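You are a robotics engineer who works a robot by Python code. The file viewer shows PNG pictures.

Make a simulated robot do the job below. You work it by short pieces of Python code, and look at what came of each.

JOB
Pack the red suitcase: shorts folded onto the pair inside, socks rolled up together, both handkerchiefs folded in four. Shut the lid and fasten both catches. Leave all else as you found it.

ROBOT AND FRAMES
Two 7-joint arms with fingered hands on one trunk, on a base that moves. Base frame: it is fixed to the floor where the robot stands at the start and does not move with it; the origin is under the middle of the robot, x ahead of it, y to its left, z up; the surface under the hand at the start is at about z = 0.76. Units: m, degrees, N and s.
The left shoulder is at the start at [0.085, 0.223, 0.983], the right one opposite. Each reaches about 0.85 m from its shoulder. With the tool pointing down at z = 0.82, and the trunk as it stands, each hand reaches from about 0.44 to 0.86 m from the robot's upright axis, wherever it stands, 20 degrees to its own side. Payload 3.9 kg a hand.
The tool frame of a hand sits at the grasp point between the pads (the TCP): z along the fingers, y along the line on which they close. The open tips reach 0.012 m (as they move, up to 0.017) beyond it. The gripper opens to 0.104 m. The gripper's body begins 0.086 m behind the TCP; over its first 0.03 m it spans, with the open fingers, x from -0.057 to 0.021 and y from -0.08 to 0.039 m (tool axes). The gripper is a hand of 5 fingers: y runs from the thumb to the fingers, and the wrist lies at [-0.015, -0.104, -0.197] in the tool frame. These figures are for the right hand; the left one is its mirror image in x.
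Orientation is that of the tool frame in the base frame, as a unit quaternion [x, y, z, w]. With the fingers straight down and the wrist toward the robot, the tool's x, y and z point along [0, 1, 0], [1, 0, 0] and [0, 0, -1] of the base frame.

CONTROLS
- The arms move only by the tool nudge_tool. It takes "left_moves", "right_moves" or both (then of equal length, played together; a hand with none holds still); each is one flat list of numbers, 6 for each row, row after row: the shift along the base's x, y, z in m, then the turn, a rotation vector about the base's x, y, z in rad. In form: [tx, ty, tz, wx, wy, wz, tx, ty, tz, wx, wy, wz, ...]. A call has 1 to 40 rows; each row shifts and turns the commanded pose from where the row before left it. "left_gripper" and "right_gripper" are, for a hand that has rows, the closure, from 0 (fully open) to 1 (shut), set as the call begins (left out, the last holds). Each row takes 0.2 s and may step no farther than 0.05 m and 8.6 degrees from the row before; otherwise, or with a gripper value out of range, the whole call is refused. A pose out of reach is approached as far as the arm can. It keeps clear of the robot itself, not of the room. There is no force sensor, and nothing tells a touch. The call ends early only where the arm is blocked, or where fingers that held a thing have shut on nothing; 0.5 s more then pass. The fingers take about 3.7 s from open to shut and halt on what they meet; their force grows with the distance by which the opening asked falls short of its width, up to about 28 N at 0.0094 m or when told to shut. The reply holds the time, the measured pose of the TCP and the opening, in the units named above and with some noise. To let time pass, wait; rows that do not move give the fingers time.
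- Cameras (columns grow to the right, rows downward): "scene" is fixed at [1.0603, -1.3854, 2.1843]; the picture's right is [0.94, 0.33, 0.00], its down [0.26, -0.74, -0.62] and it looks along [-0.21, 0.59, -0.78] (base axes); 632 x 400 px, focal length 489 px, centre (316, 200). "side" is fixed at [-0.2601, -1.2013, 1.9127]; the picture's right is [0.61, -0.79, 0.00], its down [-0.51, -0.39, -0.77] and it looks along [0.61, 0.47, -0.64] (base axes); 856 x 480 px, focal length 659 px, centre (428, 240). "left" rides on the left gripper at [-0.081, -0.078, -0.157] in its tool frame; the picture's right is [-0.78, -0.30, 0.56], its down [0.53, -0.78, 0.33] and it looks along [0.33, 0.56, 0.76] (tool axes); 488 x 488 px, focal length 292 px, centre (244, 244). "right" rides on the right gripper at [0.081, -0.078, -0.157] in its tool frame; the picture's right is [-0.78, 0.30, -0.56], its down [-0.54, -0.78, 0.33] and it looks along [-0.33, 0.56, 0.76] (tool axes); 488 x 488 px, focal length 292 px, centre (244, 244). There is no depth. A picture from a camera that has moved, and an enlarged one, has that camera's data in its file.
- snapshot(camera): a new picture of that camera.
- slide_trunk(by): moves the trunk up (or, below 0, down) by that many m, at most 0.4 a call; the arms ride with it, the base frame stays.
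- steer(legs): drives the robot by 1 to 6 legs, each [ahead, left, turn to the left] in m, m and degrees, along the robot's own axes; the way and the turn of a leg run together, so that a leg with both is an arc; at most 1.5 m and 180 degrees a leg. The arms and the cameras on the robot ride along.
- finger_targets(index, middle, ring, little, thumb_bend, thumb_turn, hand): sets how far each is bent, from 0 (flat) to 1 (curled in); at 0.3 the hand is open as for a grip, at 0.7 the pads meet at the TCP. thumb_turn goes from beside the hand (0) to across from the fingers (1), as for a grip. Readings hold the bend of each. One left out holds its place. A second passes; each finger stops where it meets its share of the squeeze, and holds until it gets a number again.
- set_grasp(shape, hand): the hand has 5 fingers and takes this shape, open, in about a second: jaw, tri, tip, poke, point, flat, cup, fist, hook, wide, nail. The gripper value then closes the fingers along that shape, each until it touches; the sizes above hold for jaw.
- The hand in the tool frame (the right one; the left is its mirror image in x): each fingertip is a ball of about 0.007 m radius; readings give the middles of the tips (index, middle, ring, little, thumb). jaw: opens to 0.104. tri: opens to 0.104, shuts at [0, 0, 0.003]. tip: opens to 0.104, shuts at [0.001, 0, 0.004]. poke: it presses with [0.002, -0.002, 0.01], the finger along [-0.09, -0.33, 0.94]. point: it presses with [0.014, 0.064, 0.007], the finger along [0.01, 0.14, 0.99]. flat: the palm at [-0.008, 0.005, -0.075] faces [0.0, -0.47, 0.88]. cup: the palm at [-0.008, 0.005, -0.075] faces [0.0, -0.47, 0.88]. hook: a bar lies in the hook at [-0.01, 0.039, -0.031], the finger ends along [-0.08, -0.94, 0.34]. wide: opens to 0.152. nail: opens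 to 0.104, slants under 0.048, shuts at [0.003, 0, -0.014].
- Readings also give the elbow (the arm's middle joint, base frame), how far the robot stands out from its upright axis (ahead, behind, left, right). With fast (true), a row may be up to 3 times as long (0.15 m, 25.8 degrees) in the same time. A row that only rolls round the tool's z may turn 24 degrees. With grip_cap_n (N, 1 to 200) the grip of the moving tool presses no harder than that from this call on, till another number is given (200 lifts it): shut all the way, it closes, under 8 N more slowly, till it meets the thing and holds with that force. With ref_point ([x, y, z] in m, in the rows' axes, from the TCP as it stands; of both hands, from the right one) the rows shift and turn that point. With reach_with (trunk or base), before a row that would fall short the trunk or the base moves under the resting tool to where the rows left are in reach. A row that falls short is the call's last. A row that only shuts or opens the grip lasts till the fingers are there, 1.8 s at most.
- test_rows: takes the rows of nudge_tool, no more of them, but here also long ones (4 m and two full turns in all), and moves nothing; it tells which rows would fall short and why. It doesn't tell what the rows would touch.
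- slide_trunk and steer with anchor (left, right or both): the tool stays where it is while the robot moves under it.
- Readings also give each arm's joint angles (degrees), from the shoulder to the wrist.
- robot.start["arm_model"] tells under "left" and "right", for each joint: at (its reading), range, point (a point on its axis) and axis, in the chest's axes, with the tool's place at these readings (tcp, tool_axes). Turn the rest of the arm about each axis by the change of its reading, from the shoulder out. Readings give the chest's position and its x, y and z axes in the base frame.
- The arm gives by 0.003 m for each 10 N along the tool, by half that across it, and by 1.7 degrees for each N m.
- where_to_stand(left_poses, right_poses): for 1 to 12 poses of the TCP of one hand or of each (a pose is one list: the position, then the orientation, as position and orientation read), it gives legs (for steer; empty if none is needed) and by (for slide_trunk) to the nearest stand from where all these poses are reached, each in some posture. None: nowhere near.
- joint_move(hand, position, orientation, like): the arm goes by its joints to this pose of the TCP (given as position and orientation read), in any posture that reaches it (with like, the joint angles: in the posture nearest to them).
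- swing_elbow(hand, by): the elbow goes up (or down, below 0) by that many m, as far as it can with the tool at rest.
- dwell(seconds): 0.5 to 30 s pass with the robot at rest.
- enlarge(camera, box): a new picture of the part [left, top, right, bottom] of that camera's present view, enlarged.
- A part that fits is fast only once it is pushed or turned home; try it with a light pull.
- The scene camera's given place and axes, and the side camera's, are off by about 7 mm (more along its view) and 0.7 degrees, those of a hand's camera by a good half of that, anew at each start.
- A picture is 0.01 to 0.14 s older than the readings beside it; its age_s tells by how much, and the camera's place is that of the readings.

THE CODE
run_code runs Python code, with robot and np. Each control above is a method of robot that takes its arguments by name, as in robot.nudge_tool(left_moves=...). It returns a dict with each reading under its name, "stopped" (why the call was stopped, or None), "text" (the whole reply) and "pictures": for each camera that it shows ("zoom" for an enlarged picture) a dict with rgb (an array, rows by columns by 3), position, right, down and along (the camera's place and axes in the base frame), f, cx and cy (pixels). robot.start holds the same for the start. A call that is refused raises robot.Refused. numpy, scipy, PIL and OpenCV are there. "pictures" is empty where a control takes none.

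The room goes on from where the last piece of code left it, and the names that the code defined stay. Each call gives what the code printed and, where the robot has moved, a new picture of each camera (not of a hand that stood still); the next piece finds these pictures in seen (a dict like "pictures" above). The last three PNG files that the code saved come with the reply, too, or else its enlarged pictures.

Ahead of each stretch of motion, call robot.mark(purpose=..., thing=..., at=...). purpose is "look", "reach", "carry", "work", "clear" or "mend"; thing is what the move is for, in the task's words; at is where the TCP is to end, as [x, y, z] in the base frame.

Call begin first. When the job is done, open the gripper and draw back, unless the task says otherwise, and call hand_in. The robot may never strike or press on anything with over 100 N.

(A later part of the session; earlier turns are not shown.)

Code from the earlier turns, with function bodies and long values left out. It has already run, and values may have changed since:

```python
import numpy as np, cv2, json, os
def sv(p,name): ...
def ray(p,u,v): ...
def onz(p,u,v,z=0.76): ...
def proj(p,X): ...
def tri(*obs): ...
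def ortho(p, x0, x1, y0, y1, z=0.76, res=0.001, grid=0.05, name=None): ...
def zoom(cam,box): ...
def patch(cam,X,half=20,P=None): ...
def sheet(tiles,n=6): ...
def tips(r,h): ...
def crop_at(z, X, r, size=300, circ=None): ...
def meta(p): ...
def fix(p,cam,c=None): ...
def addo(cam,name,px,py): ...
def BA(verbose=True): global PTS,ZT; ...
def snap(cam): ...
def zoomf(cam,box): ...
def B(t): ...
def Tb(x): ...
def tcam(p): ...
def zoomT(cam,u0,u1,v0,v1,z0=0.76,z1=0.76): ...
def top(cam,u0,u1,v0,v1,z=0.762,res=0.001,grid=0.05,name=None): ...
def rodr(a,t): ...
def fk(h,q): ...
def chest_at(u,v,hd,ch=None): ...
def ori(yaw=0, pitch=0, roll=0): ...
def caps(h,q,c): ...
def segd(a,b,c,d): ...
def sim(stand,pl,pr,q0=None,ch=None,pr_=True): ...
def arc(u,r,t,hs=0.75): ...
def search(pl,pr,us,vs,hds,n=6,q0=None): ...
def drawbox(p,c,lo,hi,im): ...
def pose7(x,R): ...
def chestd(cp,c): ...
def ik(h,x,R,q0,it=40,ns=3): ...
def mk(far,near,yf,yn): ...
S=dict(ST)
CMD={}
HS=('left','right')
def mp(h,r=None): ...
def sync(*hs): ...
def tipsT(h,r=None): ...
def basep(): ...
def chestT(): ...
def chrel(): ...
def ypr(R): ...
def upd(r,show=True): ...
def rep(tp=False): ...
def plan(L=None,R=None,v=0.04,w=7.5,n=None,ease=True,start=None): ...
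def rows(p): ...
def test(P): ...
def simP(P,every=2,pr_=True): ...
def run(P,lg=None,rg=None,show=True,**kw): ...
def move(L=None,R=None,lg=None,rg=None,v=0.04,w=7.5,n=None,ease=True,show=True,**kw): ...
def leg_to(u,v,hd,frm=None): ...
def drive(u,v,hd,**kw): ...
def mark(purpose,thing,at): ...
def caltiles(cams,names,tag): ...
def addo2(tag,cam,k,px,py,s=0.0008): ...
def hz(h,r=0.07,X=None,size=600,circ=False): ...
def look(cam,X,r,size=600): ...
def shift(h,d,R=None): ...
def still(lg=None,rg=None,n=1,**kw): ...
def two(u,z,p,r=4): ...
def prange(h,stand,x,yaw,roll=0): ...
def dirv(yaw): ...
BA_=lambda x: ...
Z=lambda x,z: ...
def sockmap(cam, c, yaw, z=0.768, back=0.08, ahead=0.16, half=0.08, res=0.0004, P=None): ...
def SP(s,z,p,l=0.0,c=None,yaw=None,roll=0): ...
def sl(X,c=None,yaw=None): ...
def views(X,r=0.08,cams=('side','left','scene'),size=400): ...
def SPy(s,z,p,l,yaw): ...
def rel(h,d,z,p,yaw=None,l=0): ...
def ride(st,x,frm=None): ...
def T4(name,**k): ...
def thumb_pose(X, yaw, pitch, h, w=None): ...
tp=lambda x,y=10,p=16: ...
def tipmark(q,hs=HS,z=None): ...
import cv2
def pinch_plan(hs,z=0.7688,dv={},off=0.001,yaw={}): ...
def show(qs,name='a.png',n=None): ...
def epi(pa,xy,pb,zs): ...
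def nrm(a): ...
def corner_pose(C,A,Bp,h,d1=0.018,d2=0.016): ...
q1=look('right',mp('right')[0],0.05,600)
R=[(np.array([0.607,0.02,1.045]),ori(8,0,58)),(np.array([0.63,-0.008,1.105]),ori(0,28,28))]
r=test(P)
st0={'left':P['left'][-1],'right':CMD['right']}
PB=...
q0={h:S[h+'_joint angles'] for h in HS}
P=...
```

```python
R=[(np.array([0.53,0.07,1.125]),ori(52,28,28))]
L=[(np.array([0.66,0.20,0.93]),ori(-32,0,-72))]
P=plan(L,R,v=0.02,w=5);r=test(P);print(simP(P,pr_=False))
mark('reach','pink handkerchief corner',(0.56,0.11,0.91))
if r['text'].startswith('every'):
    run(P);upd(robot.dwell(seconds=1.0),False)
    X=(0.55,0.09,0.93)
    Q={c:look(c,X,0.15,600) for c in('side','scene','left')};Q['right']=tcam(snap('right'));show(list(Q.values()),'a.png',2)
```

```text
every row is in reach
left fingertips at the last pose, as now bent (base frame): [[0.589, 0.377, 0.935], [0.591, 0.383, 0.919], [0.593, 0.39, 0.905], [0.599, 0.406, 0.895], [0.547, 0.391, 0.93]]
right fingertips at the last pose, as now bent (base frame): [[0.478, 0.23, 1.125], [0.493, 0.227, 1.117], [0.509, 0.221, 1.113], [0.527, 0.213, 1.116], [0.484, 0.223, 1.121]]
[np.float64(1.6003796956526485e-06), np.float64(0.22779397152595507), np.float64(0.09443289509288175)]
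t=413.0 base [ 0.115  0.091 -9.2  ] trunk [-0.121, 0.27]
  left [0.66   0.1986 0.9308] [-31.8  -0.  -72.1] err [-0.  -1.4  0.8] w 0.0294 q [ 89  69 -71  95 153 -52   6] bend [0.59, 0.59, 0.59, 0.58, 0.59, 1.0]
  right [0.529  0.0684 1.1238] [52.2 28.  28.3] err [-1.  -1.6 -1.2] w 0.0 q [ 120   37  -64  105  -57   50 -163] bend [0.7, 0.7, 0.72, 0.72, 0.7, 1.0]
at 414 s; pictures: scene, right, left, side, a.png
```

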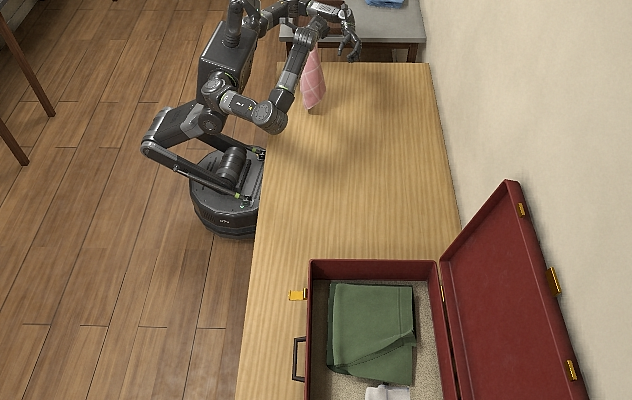

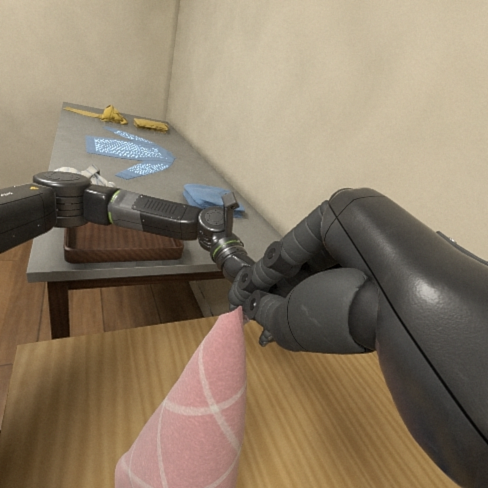

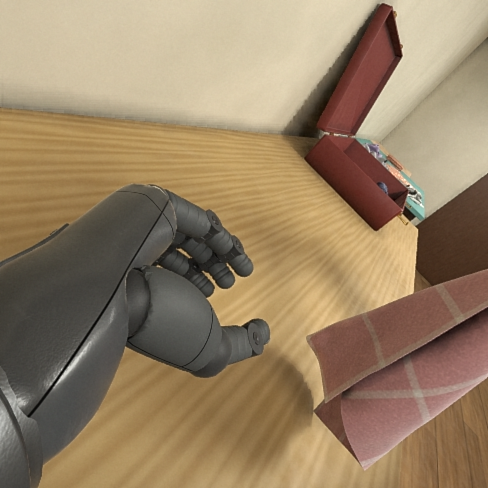

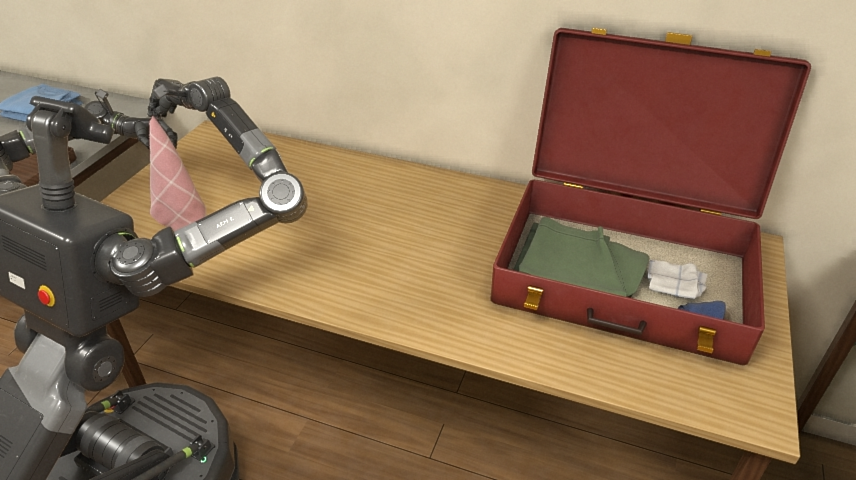

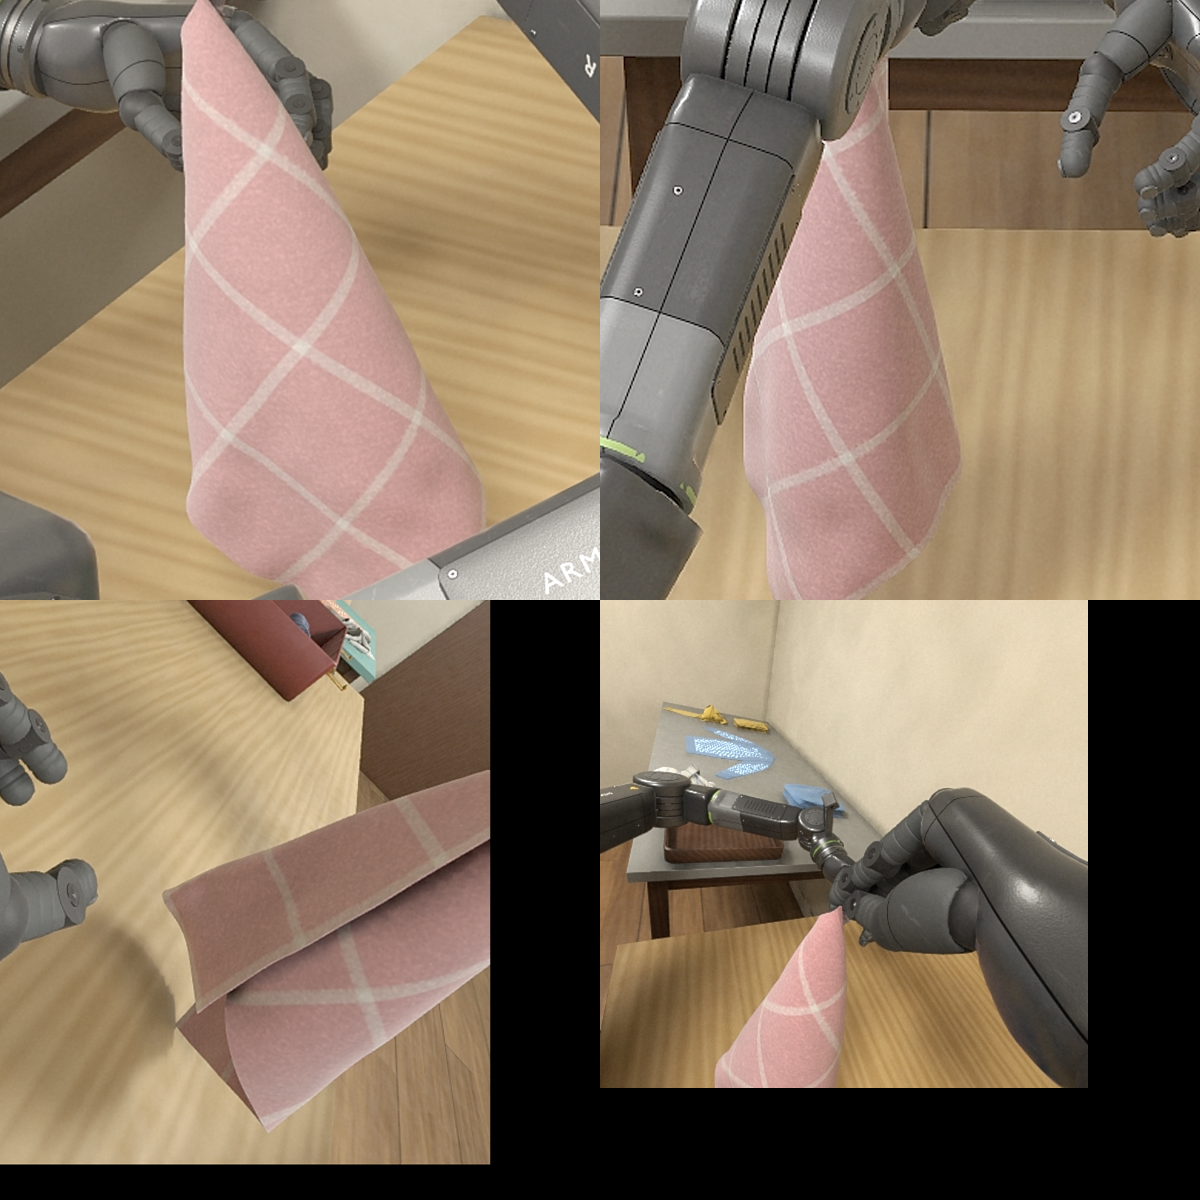

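```python
Q1={c:look(c,(0.55,0.10,0.93),0.11,800) for c in('left',)}
QL0=Q['left']
def on_sphere(q,x,y,C,r):
    o,d=q['position'],nrm(onz(q,x,y,0.5)-q['position']);b=d@(o-C);D=b*b-((o-C)@(o-C)-r*r)
    return [np.round(o+d*(-b+s*np.sqrt(max(D,0))),3) for s in(-1,1)],D
C0=mp('right')[0]
for n,xy,r in[('P1',(197,413),0.229),('3/4',(300,342),0.168),('1/2',(443,262),0.108),('P4',(177,425),0.32),('hem turn',(165,293),0.236)]:
    print(n,on_sphere(QL0,*xy,C0,r))
print(QL0['position'],C0)
show([Q1['left']],'a.png')
```

```text
P1 ([array([0.583, 0.207, 0.934]), array([0.583, 0.207, 0.934])], np.float64(-0.0057364008802727184))
3/4 ([array([0.562, 0.15 , 0.948]), array([0.562, 0.15 , 0.948])], np.float64(-0.01046991568268315))
1/2 ([array([0.539, 0.096, 0.994]), array([0.539, 0.096, 0.994])], np.float64(-0.005944530761927094))
P4 ([array([0.662, 0.353, 1.064]), array([0.514, 0.083, 0.804])], np.float64(0.04065064447248499))
hem turn ([array([0.62 , 0.206, 0.955]), array([0.606, 0.157, 0.919])], np.float64(0.0009754374834976473))
[0.6579 0.3448 1.0564] [0.5292 0.0682 1.1235]
at 416 s; pictures: a.png
```

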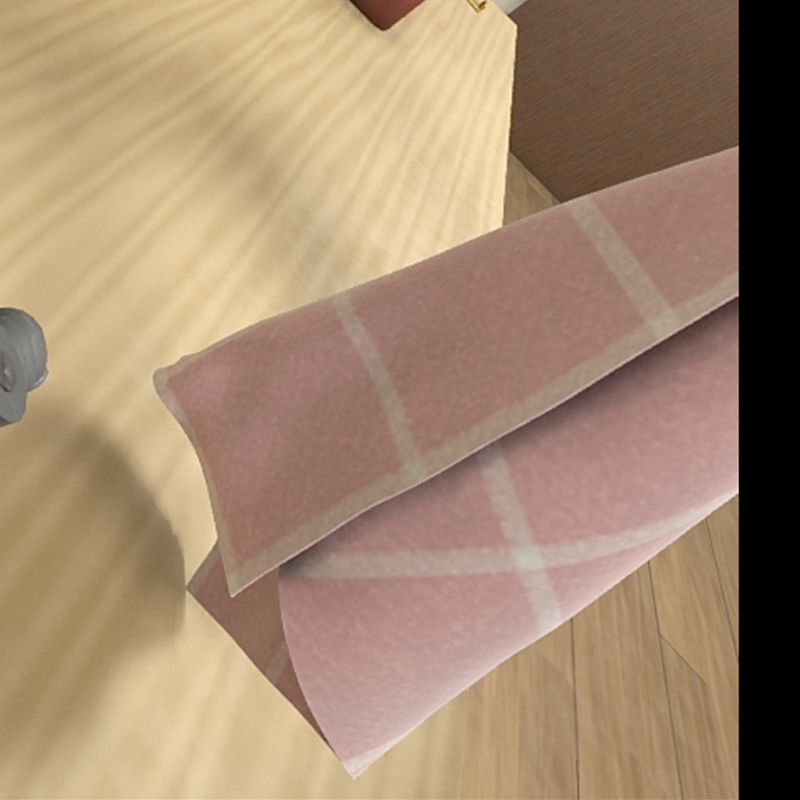

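```python
X=(0.55,0.09,0.93)
Q={c:look(c,X,0.15,800) for c in('side','scene')};Q['r']=hz('right',0.03,size=800)
show(list(Q.values()),'a.png',2)
s=800/600
print(tri((Q['side'],305*s,347*s),(Q['scene'],190*s,335*s)),tri((Q['side'],420*s,415*s),(Q['scene'],250*s,457*s)),tri((Q['side'],350*s,228*s),(Q['scene'],297*s,272*s)))
```

```text
(array([0.4973, 0.0421, 0.9453]), [0.0012429932199093004, 0.001242993219909365]) (array([0.5267, 0.0117, 0.8941]), [0.00022346083891704443, 0.0002234608389170966]) (array([0.5499, 0.0447, 0.9808]), [0.001452161193868739, 0.0014521611938687028])
at 416 s; pictures: a.png
```

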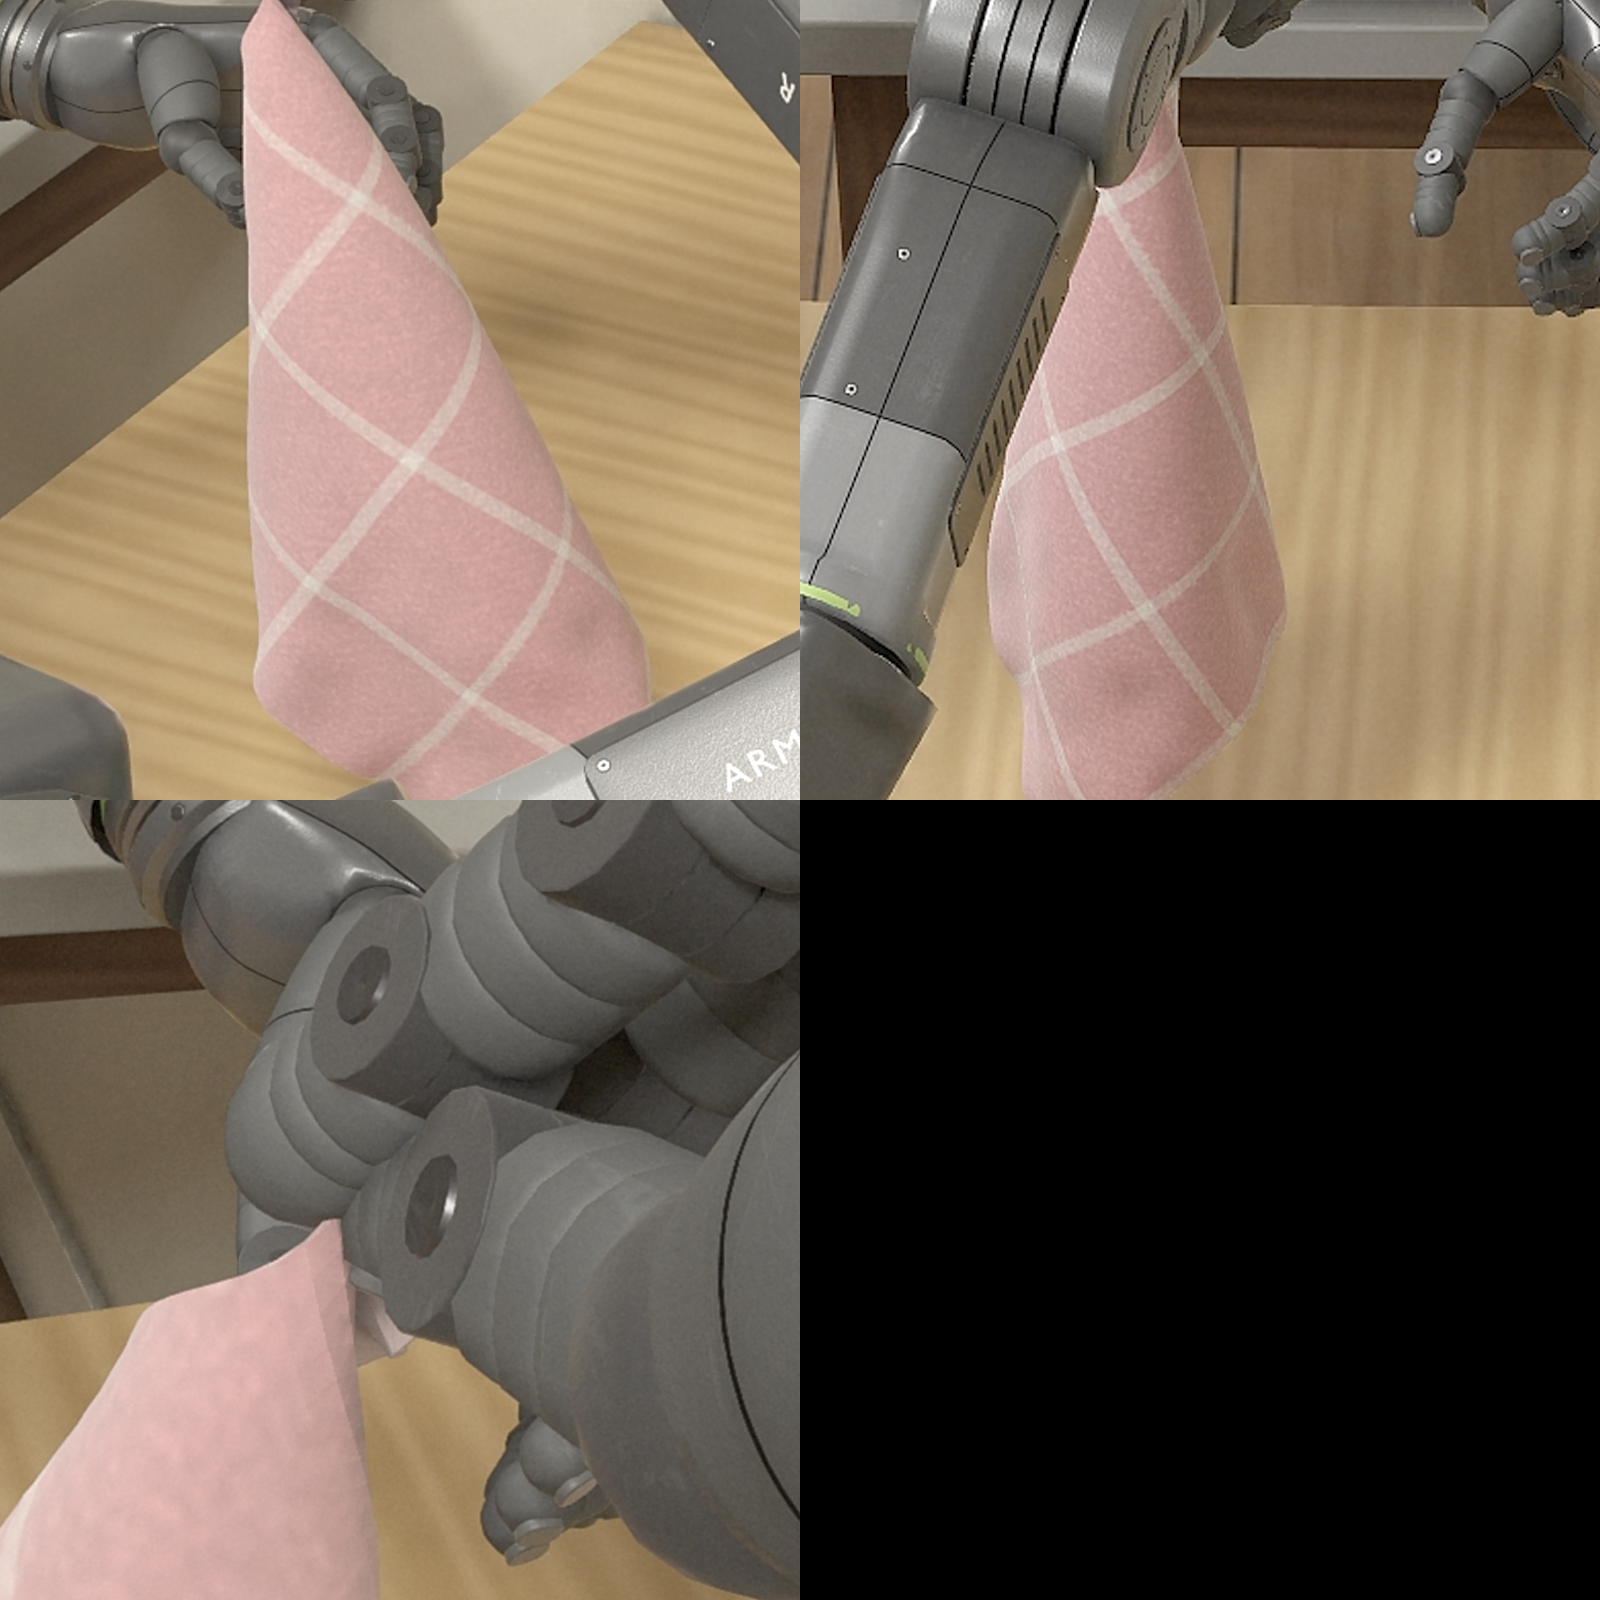

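```python
Rl=ori(18,0,-80);Pp=np.array([0.672,0.081,0.897])
R=[(np.array([0.64,0.02,1.135]),ori(38,28,28))]
L=[(Pp-0.15*Rl[:,2],Rl)]
P=plan(L,R,v=0.018,w=6);r=test(P);print(simP(P,pr_=False))
PB=plan(L=[(Pp+0.02*Rl[:,2],Rl)],R=R,start={'left':L[-1],'right':R[-1]},v=0.03)
print(sim(basep(),P['left']+PB['left'],P['right']+PB['right'],q0={h:S[h+'_joint angles'] for h in HS},ch=chrel(),pr_=False))
if r['text'].startswith('every'):
    run(P);upd(robot.dwell(seconds=1.0),False)
    QA=look('left',Pp,0.08,700)
    move(L=[(Pp-0.075*Rl[:,2],Rl)],v=0.02)
    QB=look('left',Pp,0.07,700)
    show([QA,QB,look('side',Pp+[0,0,0.05],0.14,700),look('scene',Pp+[0,0,0.05],0.14,700)],'a.png',2)
```

```text
every row is in reach
left fingertips at the last pose, as now bent (base frame): [[0.552, 0.408, 0.929], [0.55, 0.41, 0.912], [0.547, 0.415, 0.897], [0.539, 0.429, 0.884], [0.514, 0.383, 0.923]]
right fingertips at the last pose, as now bent (base frame): [[0.6, 0.215, 1.134], [0.616, 0.211, 1.126], [0.627, 0.2, 1.123], [0.643, 0.188, 1.126], [0.608, 0.21, 1.133]]
[np.float64(0.00024951879479876956), np.float64(0.2334921581468953), np.float64(0.0939869311423528)]
([np.float64(0.0046470810027230405), np.float64(0.1829984960921951), np.float64(0.0939869311423528)], {'left': array([ 69.0407,  51.3451, -65.0329, 129.5635,   0.453 , -49.4048, 153.043 ]), 'right': array([ 107.2544,   27.2149,  -44.7174,   89.0342,  -80.7628,   66.527 , -159.0758])})
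STOPPED: stopped in row 1 (left hand): the arm was blocked; the commanded pose is now the measured one
time: 417.1
left_position: [0.5692, 0.3885, 0.9322]
left_orientation: [0.641, 0.493, -0.466, 0.359]
left_grip_width: 0.0294
left_shape: jaw
left_bend: [0.59, 0.59, 0.59, 0.58, 0.59, 1.0]
left_fingertips: [[-0.0054, 0.0221, 0.0039], [0.0112, 0.0219, 0.0039], [0.0272, 0.0223, 0.0009], [0.0426, 0.0242, -0.012], [-0.0003, -0.0227, 0.003]]
left_joint angles: [66.9, 62.3, -39.8, 94.6, 136.4, -60.0, 17.7]
left_elbow: [0.228, 0.653, 0.9]
right_position: [0.4844, 0.2234, 1.1233]
right_orientation: [0.11, 0.937, 0.272, -0.191]
right_grip_width: 0.0
right_shape: jaw
right_bend: [0.7, 0.7, 0.72, 0.72, 0.7
t=417.1 base [ 0.115  0.091 -9.2  ] trunk [-0.122, 0.269]
  left [0.6597 0.1994 0.9322] [-32.3   0.  -72.1] err [0. 0. 0.] w 0.0294 q [ 67  62 -40  95 136 -60  18] bend [0.59, 0.59, 0.59, 0.58, 0.59, 1.0]
  right [0.5292 0.0674 1.1233] [52.  27.9 28.2] err [0. 0. 0.] w 0.0 q [ 120   37  -64  105  -57   50 -163] bend [0.7, 0.7, 0.72, 0.72, 0.7, 1.0]
Traceback (most recent call last):
  File "code165", line 8, in <module>
    run(P);upd(robot.dwell(seconds=1.0),False)
    ~~~^^^
  File "code16", line 61, in run
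    print(r['text'][:600]);sync(*P);rep();raise RuntimeError('stopped')
                                          ^^^^^^^^^^^^^^^^^^^^^^^^^^^^^
RuntimeError: stopped
at 417 s; pictures: scene, side
```

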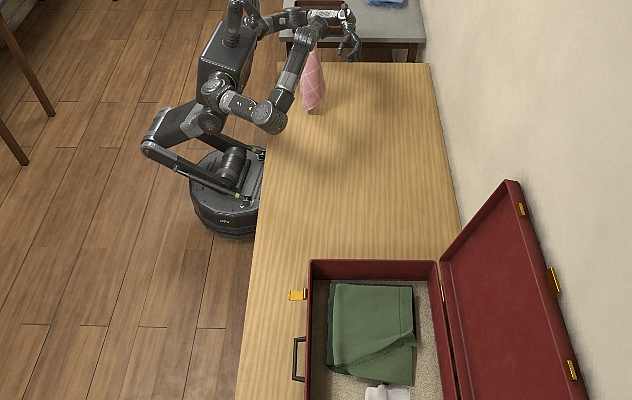

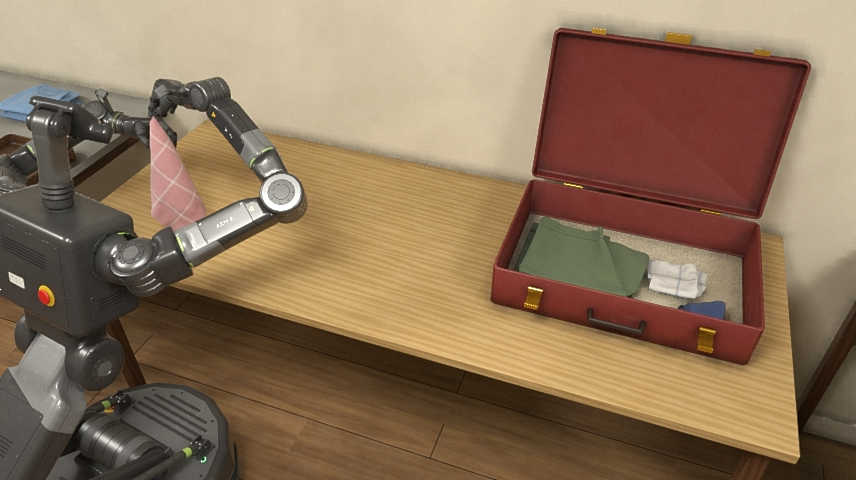

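```python
print(S['text'][:1500])
print('elbow',Tb(S['left_elbow']))
p0=robot.start['pictures'];
a0=p0['scene']['rgb'][0:70,260:440];a1=snap('scene')['rgb'][0:70,260:440]
b0=p0['side']['rgb'][70:240,0:200];b1=snap('side')['rgb'][70:240,0:200]
up=lambda a,k:cv2.resize(a,None,fx=k,fy=k,interpolation=cv2.INTER_CUBIC)
show([up(a0,4),up(a1,4)],'a.png',1);show([up(b0,4),up(b1,4)],'b.png',2)
show([snap('right')],'c.png')
```

```text
time: 417.1
left_position: [0.5692, 0.3885, 0.9322]
left_orientation: [0.641, 0.493, -0.466, 0.359]
left_grip_width: 0.0294
left_shape: jaw
left_bend: [0.59, 0.59, 0.59, 0.58, 0.59, 1.0]
left_fingertips: [[-0.0054, 0.0221, 0.0039], [0.0112, 0.0219, 0.0039], [0.0272, 0.0223, 0.0009], [0.0426, 0.0242, -0.012], [-0.0003, -0.0227, 0.003]]
left_joint angles: [66.9, 62.3, -39.8, 94.6, 136.4, -60.0, 17.7]
left_elbow: [0.228, 0.653, 0.9]
right_position: [0.4844, 0.2234, 1.1233]
right_orientation: [0.11, 0.937, 0.272, -0.191]
right_grip_width: 0.0
right_shape: jaw
right_bend: [0.7, 0.7, 0.72, 0.72, 0.7, 1.0]
right_fingertips: [[0.0058, 0.0017, 0.0037], [-0.0125, 0.004, 0.0067], [-0.0274, -0.0003, -0.0001], [-0.0429, 0.0008, -0.0125], [-0.0022, 0.0018, 0.0013]]
right_joint angles: [119.8, 36.9, -64.2, 104.8, -56.9, 49.8, -162.8]
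right_elbow: [0.482, -0.232, 1.068]
left joints allow a turn about the tool's z of: [100.0, -130.0]
right joints allow a turn about the tool's z of: [170.0, -10.0]
trunk travel left (down, up): [-0.122, 0.269]
robot x, y, heading: [0.0826, 0.1214, 8.3]
stands out: [0.6, 0.44, 0.58, 0.48]
chest position: [0.1286, 0.1263, 0.9981]
chest axes: [[0.9561, 0.1415, -0.2566], [-0.1464, 0.9892, -0.0003], [0.2538, 0.0378, 0.9665]]
stopped in row 1 (left hand): the arm was blocked; the commanded pose is now the measured one
elbow [0.4138 0.5542 0.9   ]
at 417 s; pictures: a.png, b.png, c.png
```

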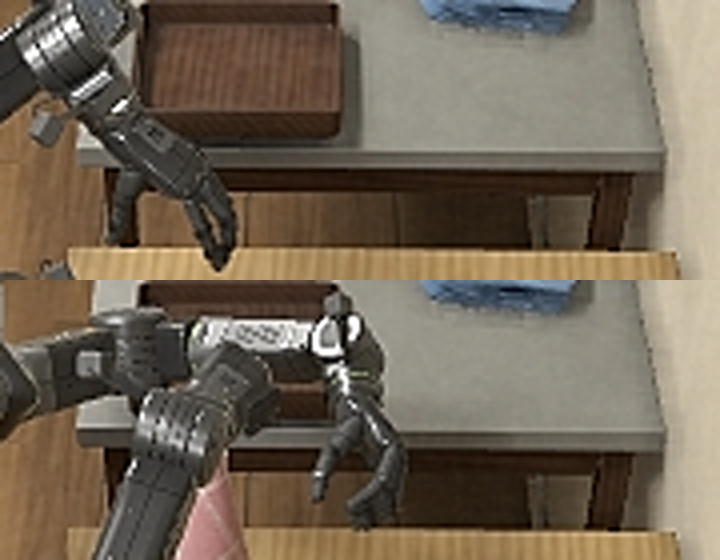

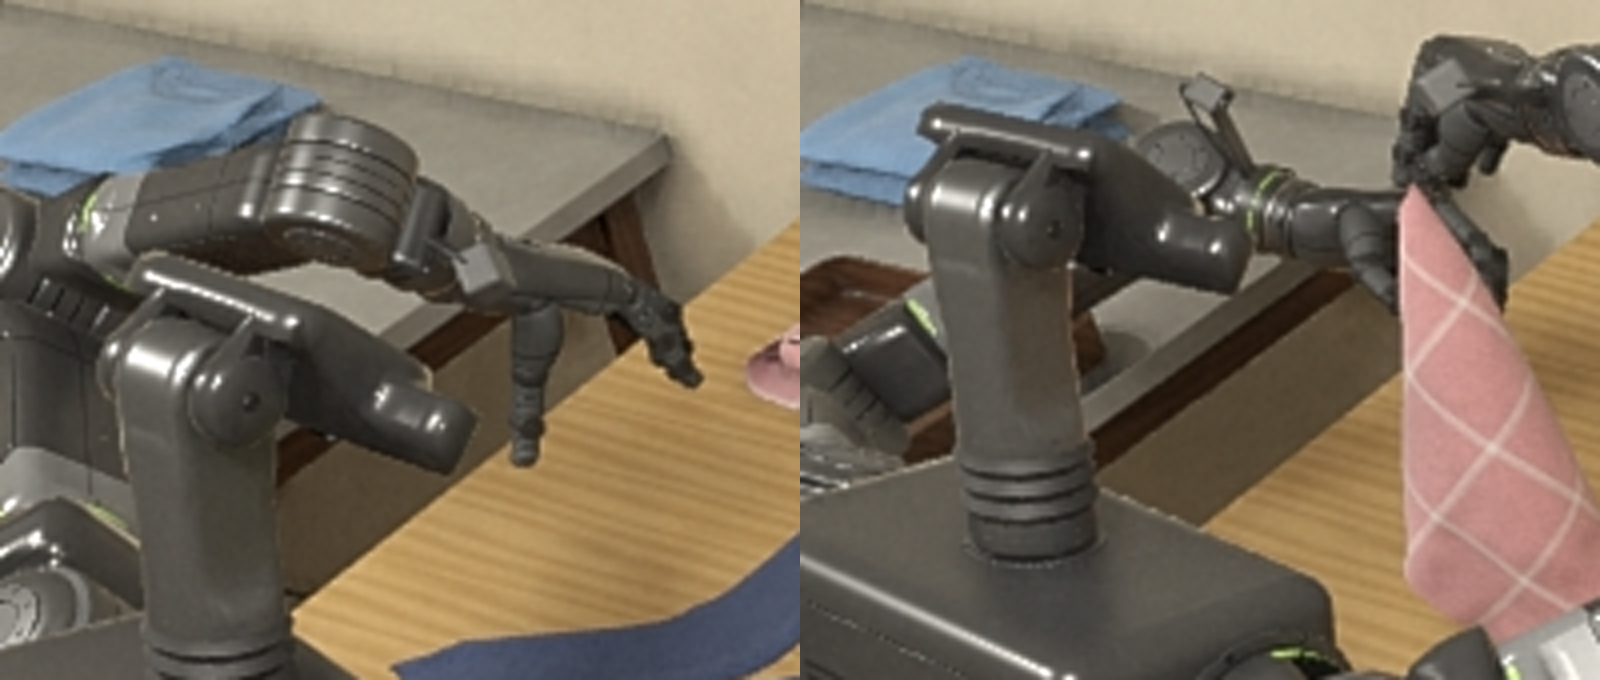

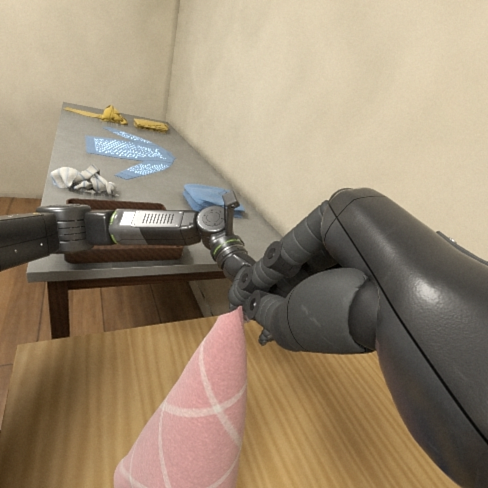

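```python
ps,pc,pr_=tcam(snap('side')),tcam(snap('scene')),tcam(snap('right'))
print('far corner',tri((ps,167,103.5),(pc,426,37.5)))
print('near corner',tri((pr_,27,273),(pc,279.5,37.5)))
E=Tb(S['left_elbow'])
show([look('right',E,0.16,700),look('scene',E+[0,0.05,-0.05],0.16,700)],'a.png')
```

```text
far corner (array([1.0737, 0.5418, 0.8012]), [0.001984643578109312, 0.001984643578109435])
near corner (array([0.3393, 0.5613, 0.7872]), [0.0015413560881718355, 0.001541356088171642])
at 417 s; pictures: a.png
```

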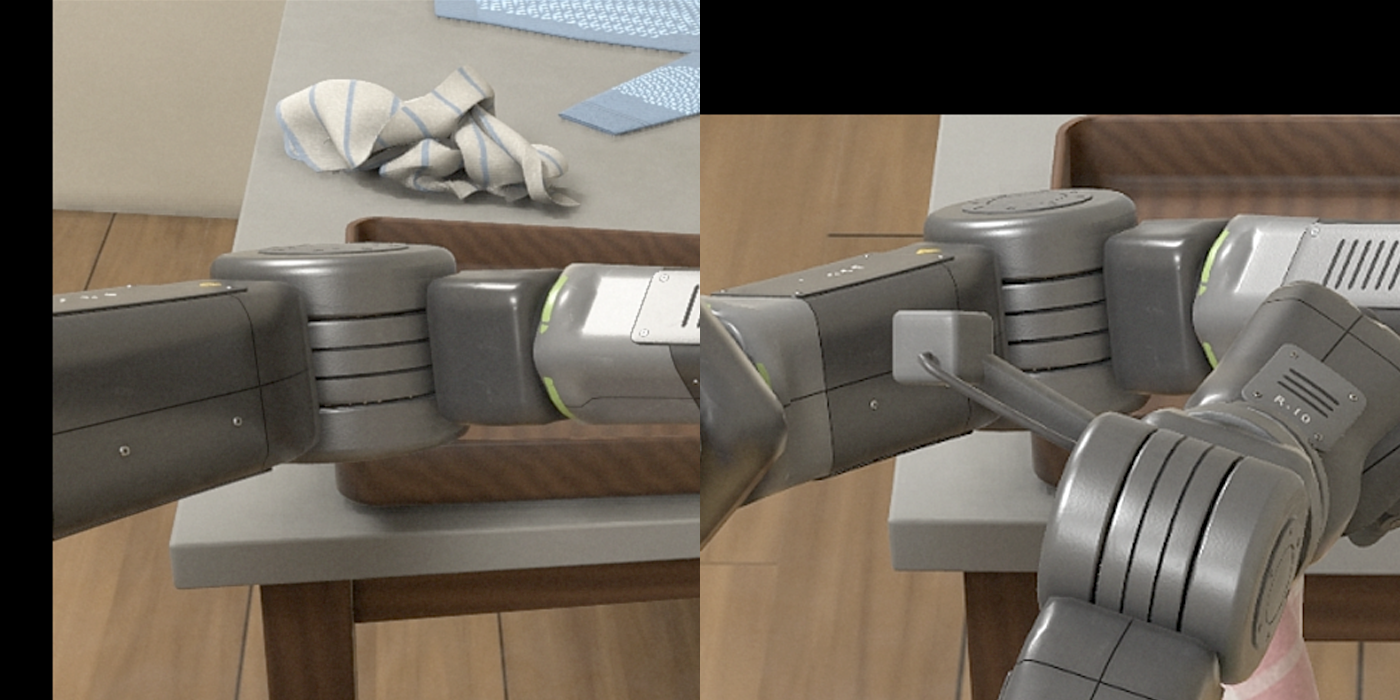

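```python
mark('mend','left elbow off the tray',mp('left')[0])
r=robot.swing_elbow(hand='left',by=0.10);upd(r,False);sync('left');rep();print(Tb(S['left_elbow']))
print(robot.start['arm_model']['left']['range'])
q0={h:S[h+'_joint angles'] for h in HS}
for Pp in [(0.64,0.03,0.90),(0.62,-0.02,0.92),(0.66,0.0,0.94)]:
  for yw,p,ro in[(-17,0,-80),(-17,-15,-70),(-25,-15,-70),(-17,0,-62),(-30,0,-70)]:
    Rl=ori(yw,p,ro);Pp=np.array(Pp)
    P=plan(L=[(Pp-0.12*Rl[:,2],Rl),(Pp,Rl)],v=0.03)
    w,q=sim(basep(),P['left'],None,q0=q0,ch=chrel(),pr_=False);print(Pp,yw,p,ro,np.round(w,3),np.round(q['left']).astype(int))
```

```text
t=418.7 base [ 0.115  0.091 -9.2  ] trunk [-0.122, 0.269]
  left [0.6597 0.2002 0.9316] [-32.3   0.  -72.3] err [0. 0. 0.] w 0.0294 q [104  70 -91  95 162 -51  -1] bend [0.59, 0.59, 0.59, 0.58, 0.59, 1.0]
  right [0.5291 0.068  1.1232] [52.  27.9 28.2] err [-0.   0.6 -0.1] w 0.0 q [ 120   37  -64  105  -57   50 -163] bend [0.7, 0.7, 0.72, 0.72, 0.7, 1.0]
[0.4107 0.5709 0.986 ]
[[-66.0, 170.0], [-23.0, 147.0], [-147.0, 147.0], [2.0, 144.0], [-164.0, 164.0], [-115.0, 115.0], [-172.0, 172.0]]
[0.64 0.03 0.9 ] -17 0 -80 [0.    0.139 0.093] [ 98  56 -94 115 134  -1  32]
[0.64 0.03 0.9 ] -17 -15 -70 [0.    0.107 0.093] [ 116   52 -105  112  109  -17   73]
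[0.64 0.03 0.9 ] -25 -15 -70 [0.    0.117 0.093] [107  51 -94 106 126 -27  50]
[0.64 0.03 0.9 ] -17 0 -62 [0.    0.084 0.093] [ 117   53 -106  116   75  -14   92]
[0.64 0.03 0.9 ] -30 0 -70 [0.    0.125 0.093] [ 96  52 -84 105 134 -25  25]
[ 0.62 -0.02  0.92] -17 0 -80 [0.    0.087 0.093] [ 117   46 -114  117  136   13   41]
[ 0.62 -0.02  0.92] -17 -15 -70 [0.    0.056 0.093] [ 128   42 -117  114   88   -9  105]
[ 0.62 -0.02  0.92] -25 -15 -70 [0.    0.067 0.093] [ 115   44 -100  108  119  -21   65]
[ 0.62 -0.02  0.92] -17 0 -62 [0.    0.032 0.093] [ 115   46 -100  118   57  -21  113]
[ 0.62 -0.02  0.92] -30 0 -70 [0.    0.073 0.093] [105  46 -93 107 126 -17  39]
[0.66 0.   0.94] -17 0 -80 [0.    0.102 0.093] [ 109   49 -101  110  131    0   43]
[0.66 0.   0.94] -17 -15 -70 [0.    0.084 0.093] [ 119   46 -103  106  113  -20   75]
[0.66 0.   0.94] -25 -15 -70 [0.    0.097 0.093] [111  45 -93  99 127 -31  55]
[0.66 0.   0.94] -17 0 -62 [0.    0.051 0.093] [ 123   46 -107  110   85  -15   88]
[0.66 0.   0.94] -30 0 -70 [0.    0.097 0.093] [101  46 -84  99 132 -27  32]
at 419 s; pictures: scene, side
```

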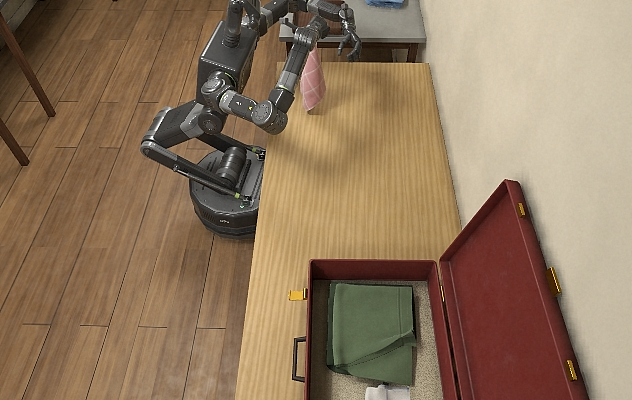

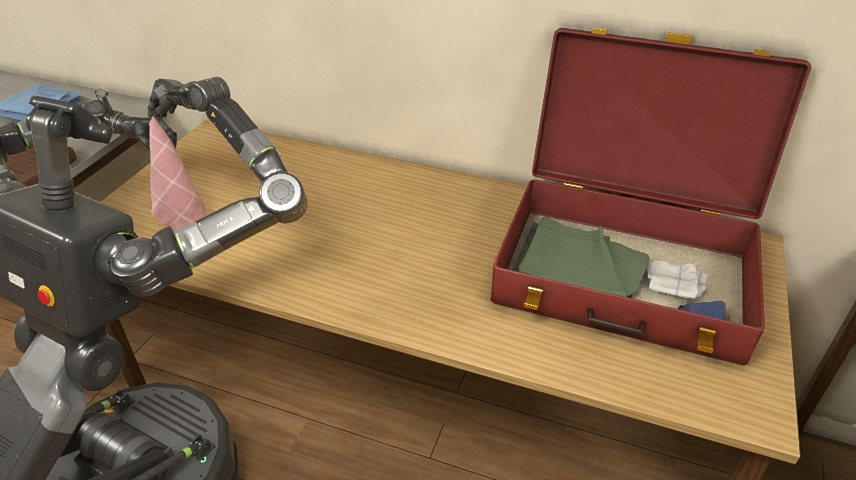

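```python
for yw,Pp in[(8,(0.67,0.05,0.905)),(0,(0.66,0.04,0.905)),(15,(0.68,0.06,0.905))]:
    Rl=ori(yw,0,-68);Pp=np.array(Pp)
    P=plan(L=[(np.array([0.66,0.21,0.95]),ori(-20,0,-48)),(np.array([0.655,0.20,0.96]),ori(yw-5,0,-48)),(Pp-0.13*Rl[:,2],Rl),(Pp,Rl)],v=0.03)
    print(yw);w,q=sim(basep(),P['left'][::2],None,q0=q0,ch=chrel(),pr_=True)
```

```text
8
0 L [ 96  69 -80  94 158 -52   3] 0.000 R [ 120   37  -64  105  -57   50 -163] 0.000 arms 0.235 fing-fing chest 0.093 elz 0.97 1.07
1 L [103  72 -82 100 144 -49  14] 0.000 R [ 120   37  -64  105  -57   50 -163] 0.000 arms 0.230 fing-fing chest 0.093 elz 0.99 1.07
2 L [114  74 -86 107 122 -48  32] 0.000 R [ 120   37  -64  105  -57   50 -163] 0.000 arms 0.195 cam-fing chest 0.093 elz 1.01 1.07
3 L [120  77 -90 118 100 -44  62] 0.000 R [ 120   37  -64  105  -57   50 -163] 0.000 arms 0.167 cam-fing chest 0.093 elz 1.01 1.07
4 L [121  78 -91 126  80 -41  90] 0.000 R [ 120   37  -64  105  -57   50 -163] 0.000 arms 0.154 cam-fing chest 0.093 elz 1.01 1.07
5 L [113  79 -93 131  55 -28 118] 0.000 R [ 120   37  -64  105  -57   50 -163] 0.000 arms 0.165 cam-fing chest 0.093 elz 1.00 1.07
6 L [109  71 -92 132  38 -32 134] 0.000 R [ 120   37  -64  105  -57   50 -163] 0.000 arms 0.132 cam-fing chest 0.093 elz 1.00 1.07
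7 L [102  59 -90 128  25 -39 145] 0.000 R [ 120   37  -64  105  -57   50 -163] 0.000 arms 0.093 cam-fing chest 0.093 elz 0.98 1.07
0
0 L [ 96  69 -80  94 158 -52   3] 0.000 R [ 120   37  -64  105  -57   50 -163] 0.000 arms 0.235 fing-fing chest 0.093 elz 0.97 1.07
1 L [103  72 -82 100 144 -49  14] 0.000 R [ 120   37  -64  105  -57   50 -163] 0.000 arms 0.231 fing-fing chest 0.093 elz 0.99 1.07
2 L [114  74 -86 107 122 -48  32] 0.000 R [ 120   37  -64  105  -57   50 -163] 0.000 arms 0.196 cam-fing chest 0.093 elz 1.01 1.07
3 L [121  76 -90 118 100 -44  63] 0.000 R [ 120   37  -64  105  -57   50 -163] 0.000 arms 0.163 cam-fing chest 0.093 elz 1.01 1.07
4 L [116  78 -92 123  90 -30  78] 0.000 R [ 120   37  -64  105  -57   50 -163] 0.000 arms 0.170 cam-fing chest 0.093 elz 1.00 1.07
5 L [112  74 -93 125  67 -21 104] 0.000 R [ 120   37  -64  105  -57   50 -163] 0.000 arms 0.154 cam-fing chest 0.093 elz 1.00 1.07
6 L [104  65 -89 126  44 -26 125] 0.000 R [ 120   37  -64  105  -57   50 -163] 0.000 arms 0.114 cam-fing chest 0.093 elz 0.99 1.07
7 L [ 97  55 -86 124  31 -32 134] 0.000 R [ 120   37  -64  105  -57   50 -163] 0.000 arms 0.088 cam-fing chest 0.093 elz 0.96 1.07
15
0 L [ 96  69 -80  94 158 -52   3] 0.000 R [ 120   37  -64  105  -57   50 -163] 0.000 arms 0.235 fing-fing chest 0.093 elz 0.97 1.07
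1 L [103  72 -82 100 144 -49  14] 0.000 R [ 120   37  -64  105  -57   50 -163] 0.000 arms 0.230 fing-fing chest 0.093 elz 0.99 1.07
2 L [114  74 -86 107 122 -48  32] 0.000 R [ 120   37  -64  105  -57   50 -163] 0.000 arms 0.195 cam-fing chest 0.093 elz 1.01 1.07
3 L [120  77 -90 118 101 -44  61] 0.000 R [ 120   37  -64  105  -57   50 -163] 0.000 arms 0.170 cam-fing chest 0.093 elz 1.01 1.07
4 L [124  77 -91 127  76 -49  94] 0.000 R [ 120   37  -64  105  -57   50 -163] 0.000 arms 0.140 cam-fing chest 0.093 elz 1.02 1.07
5 L [118  80 -92 134  58 -40 117] 0.000 R [ 120   37  -64  105  -57   50 -163] 0.000 arms 0.153 cam-fing chest 0.093 elz 1.00 1.07
6 L [112  77 -92 137  36 -38 139] 0.000 R [ 120   37  -64  105  -57   50 -163] 0.000 arms 0.147 cam-fing chest 0.093 elz 1.00 1.07
7 L [107  65 -93 134  24 -44 149] 0.000 R [ 120   37  -64  105  -57   50 -163] 0.000 arms 0.109 cam-fing chest 0.093 elz 0.99 1.07
8 L [103  54 -92 129  18 -49 154] 0.000 R [ 120   37  -64  105  -57   50 -163] 0.000 arms 0.084 cam-fing chest 0.093 elz 0.98 1.07
at 419 s; pictures: none, as the robot has not moved
```

```python
mark('mend','room for the left elbow',mp('left')[0]+[0,-0.22,0])
b0=basep();drive(0.112,-0.13,-9.2);dv=np.array([basep()[0]-b0[0],basep()[1]-b0[1],0])
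Rl=ori(0,0,-68);Pp=np.array([0.66,0.04,0.903])+dv
L=[(np.array([0.66,0.21,0.95])+dv,ori(-20,0,-48)),(np.array([0.655,0.20,0.96])+dv,ori(-5,0,-48)),(Pp-0.135*Rl[:,2],Rl)]
R=[(np.array([0.56,0.04,1.13])+dv,ori(38,28,28)),(np.array([0.59,0.01,1.137])+dv,ori(25,28,28)),(np.array([0.61,-0.005,1.14])+dv,ori(17,28,28))]
P=plan(L,R,v=0.02,w=6);r=test(P);print(simP(P,pr_=False))
mark('reach','pink handkerchief corner',Pp)
if r['text'].startswith('every'):
    run(P);print('elbow',Tb(S['left_elbow']));upd(robot.dwell(seconds=1.0),False)
    QA=look('left',Pp,0.08,700)
    show([QA,look('side',Pp+[0,0,0.05],0.14,700),look('scene',Pp+[0,0,0.05],0.14,700)],'a.png',2)
```

```text
t=420.9 base [ 0.113 -0.134 -8.7  ] trunk [-0.121, 0.27]
  left [ 0.6571 -0.0207  0.932 ] [-32.2  -0.1 -72.1] err [0. 0. 0.] w 0.0294 q [104  70 -90  95 162 -51  -1] bend [0.59, 0.59, 0.59, 0.58, 0.59, 1.0]
  right [ 0.5269 -0.153   1.1236] [52.1 27.9 28.3] err [0. 0. 0.] w 0.0 q [ 120   37  -64  105  -57   50 -163] bend [0.7, 0.7, 0.72, 0.72, 0.7, 1.0]
every row is in reach
left fingertips at the last pose, as now bent (base frame): [[0.668, 0.142, 0.957], [0.666, 0.148, 0.942], [0.663, 0.156, 0.928], [0.66, 0.174, 0.919], [0.624, 0.131, 0.952]]
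right fingertips at the last pose, as now bent (base frame): [[0.646, -0.03, 1.141], [0.661, -0.039, 1.132], [0.667, -0.053, 1.129], [0.678, -0.071, 1.133], [0.652, -0.037, 1.139]]
[np.float64(1.497785232859982e-06), np.float64(0.21829673595663077), np.float64(0.0925619627943374)]
t=424.2 base [ 0.113 -0.134 -8.7  ] trunk [-0.121, 0.27]
  left [ 0.6575 -0.0594  0.9534] [ -0.   -0.1 -67.9] err [ 0.   0.1 -0.2] w 0.0294 q [ 120   77 -101  125   77  -19   95] bend [0.59, 0.59, 0.59, 0.58, 0.59, 1.0]
  right [ 0.6076 -0.2296  1.1399] [16.8 28.  27.9] err [ 0.1 -0.  -0.1] w 0.0 q [ 134   46  -78  108  -86   48 -126] bend [0.7, 0.69, 0.72, 0.72, 0.7, 1.0]
elbow [0.3687 0.3713 1.009 ]
at 425 s; pictures: scene, right, left, side, a.png
```

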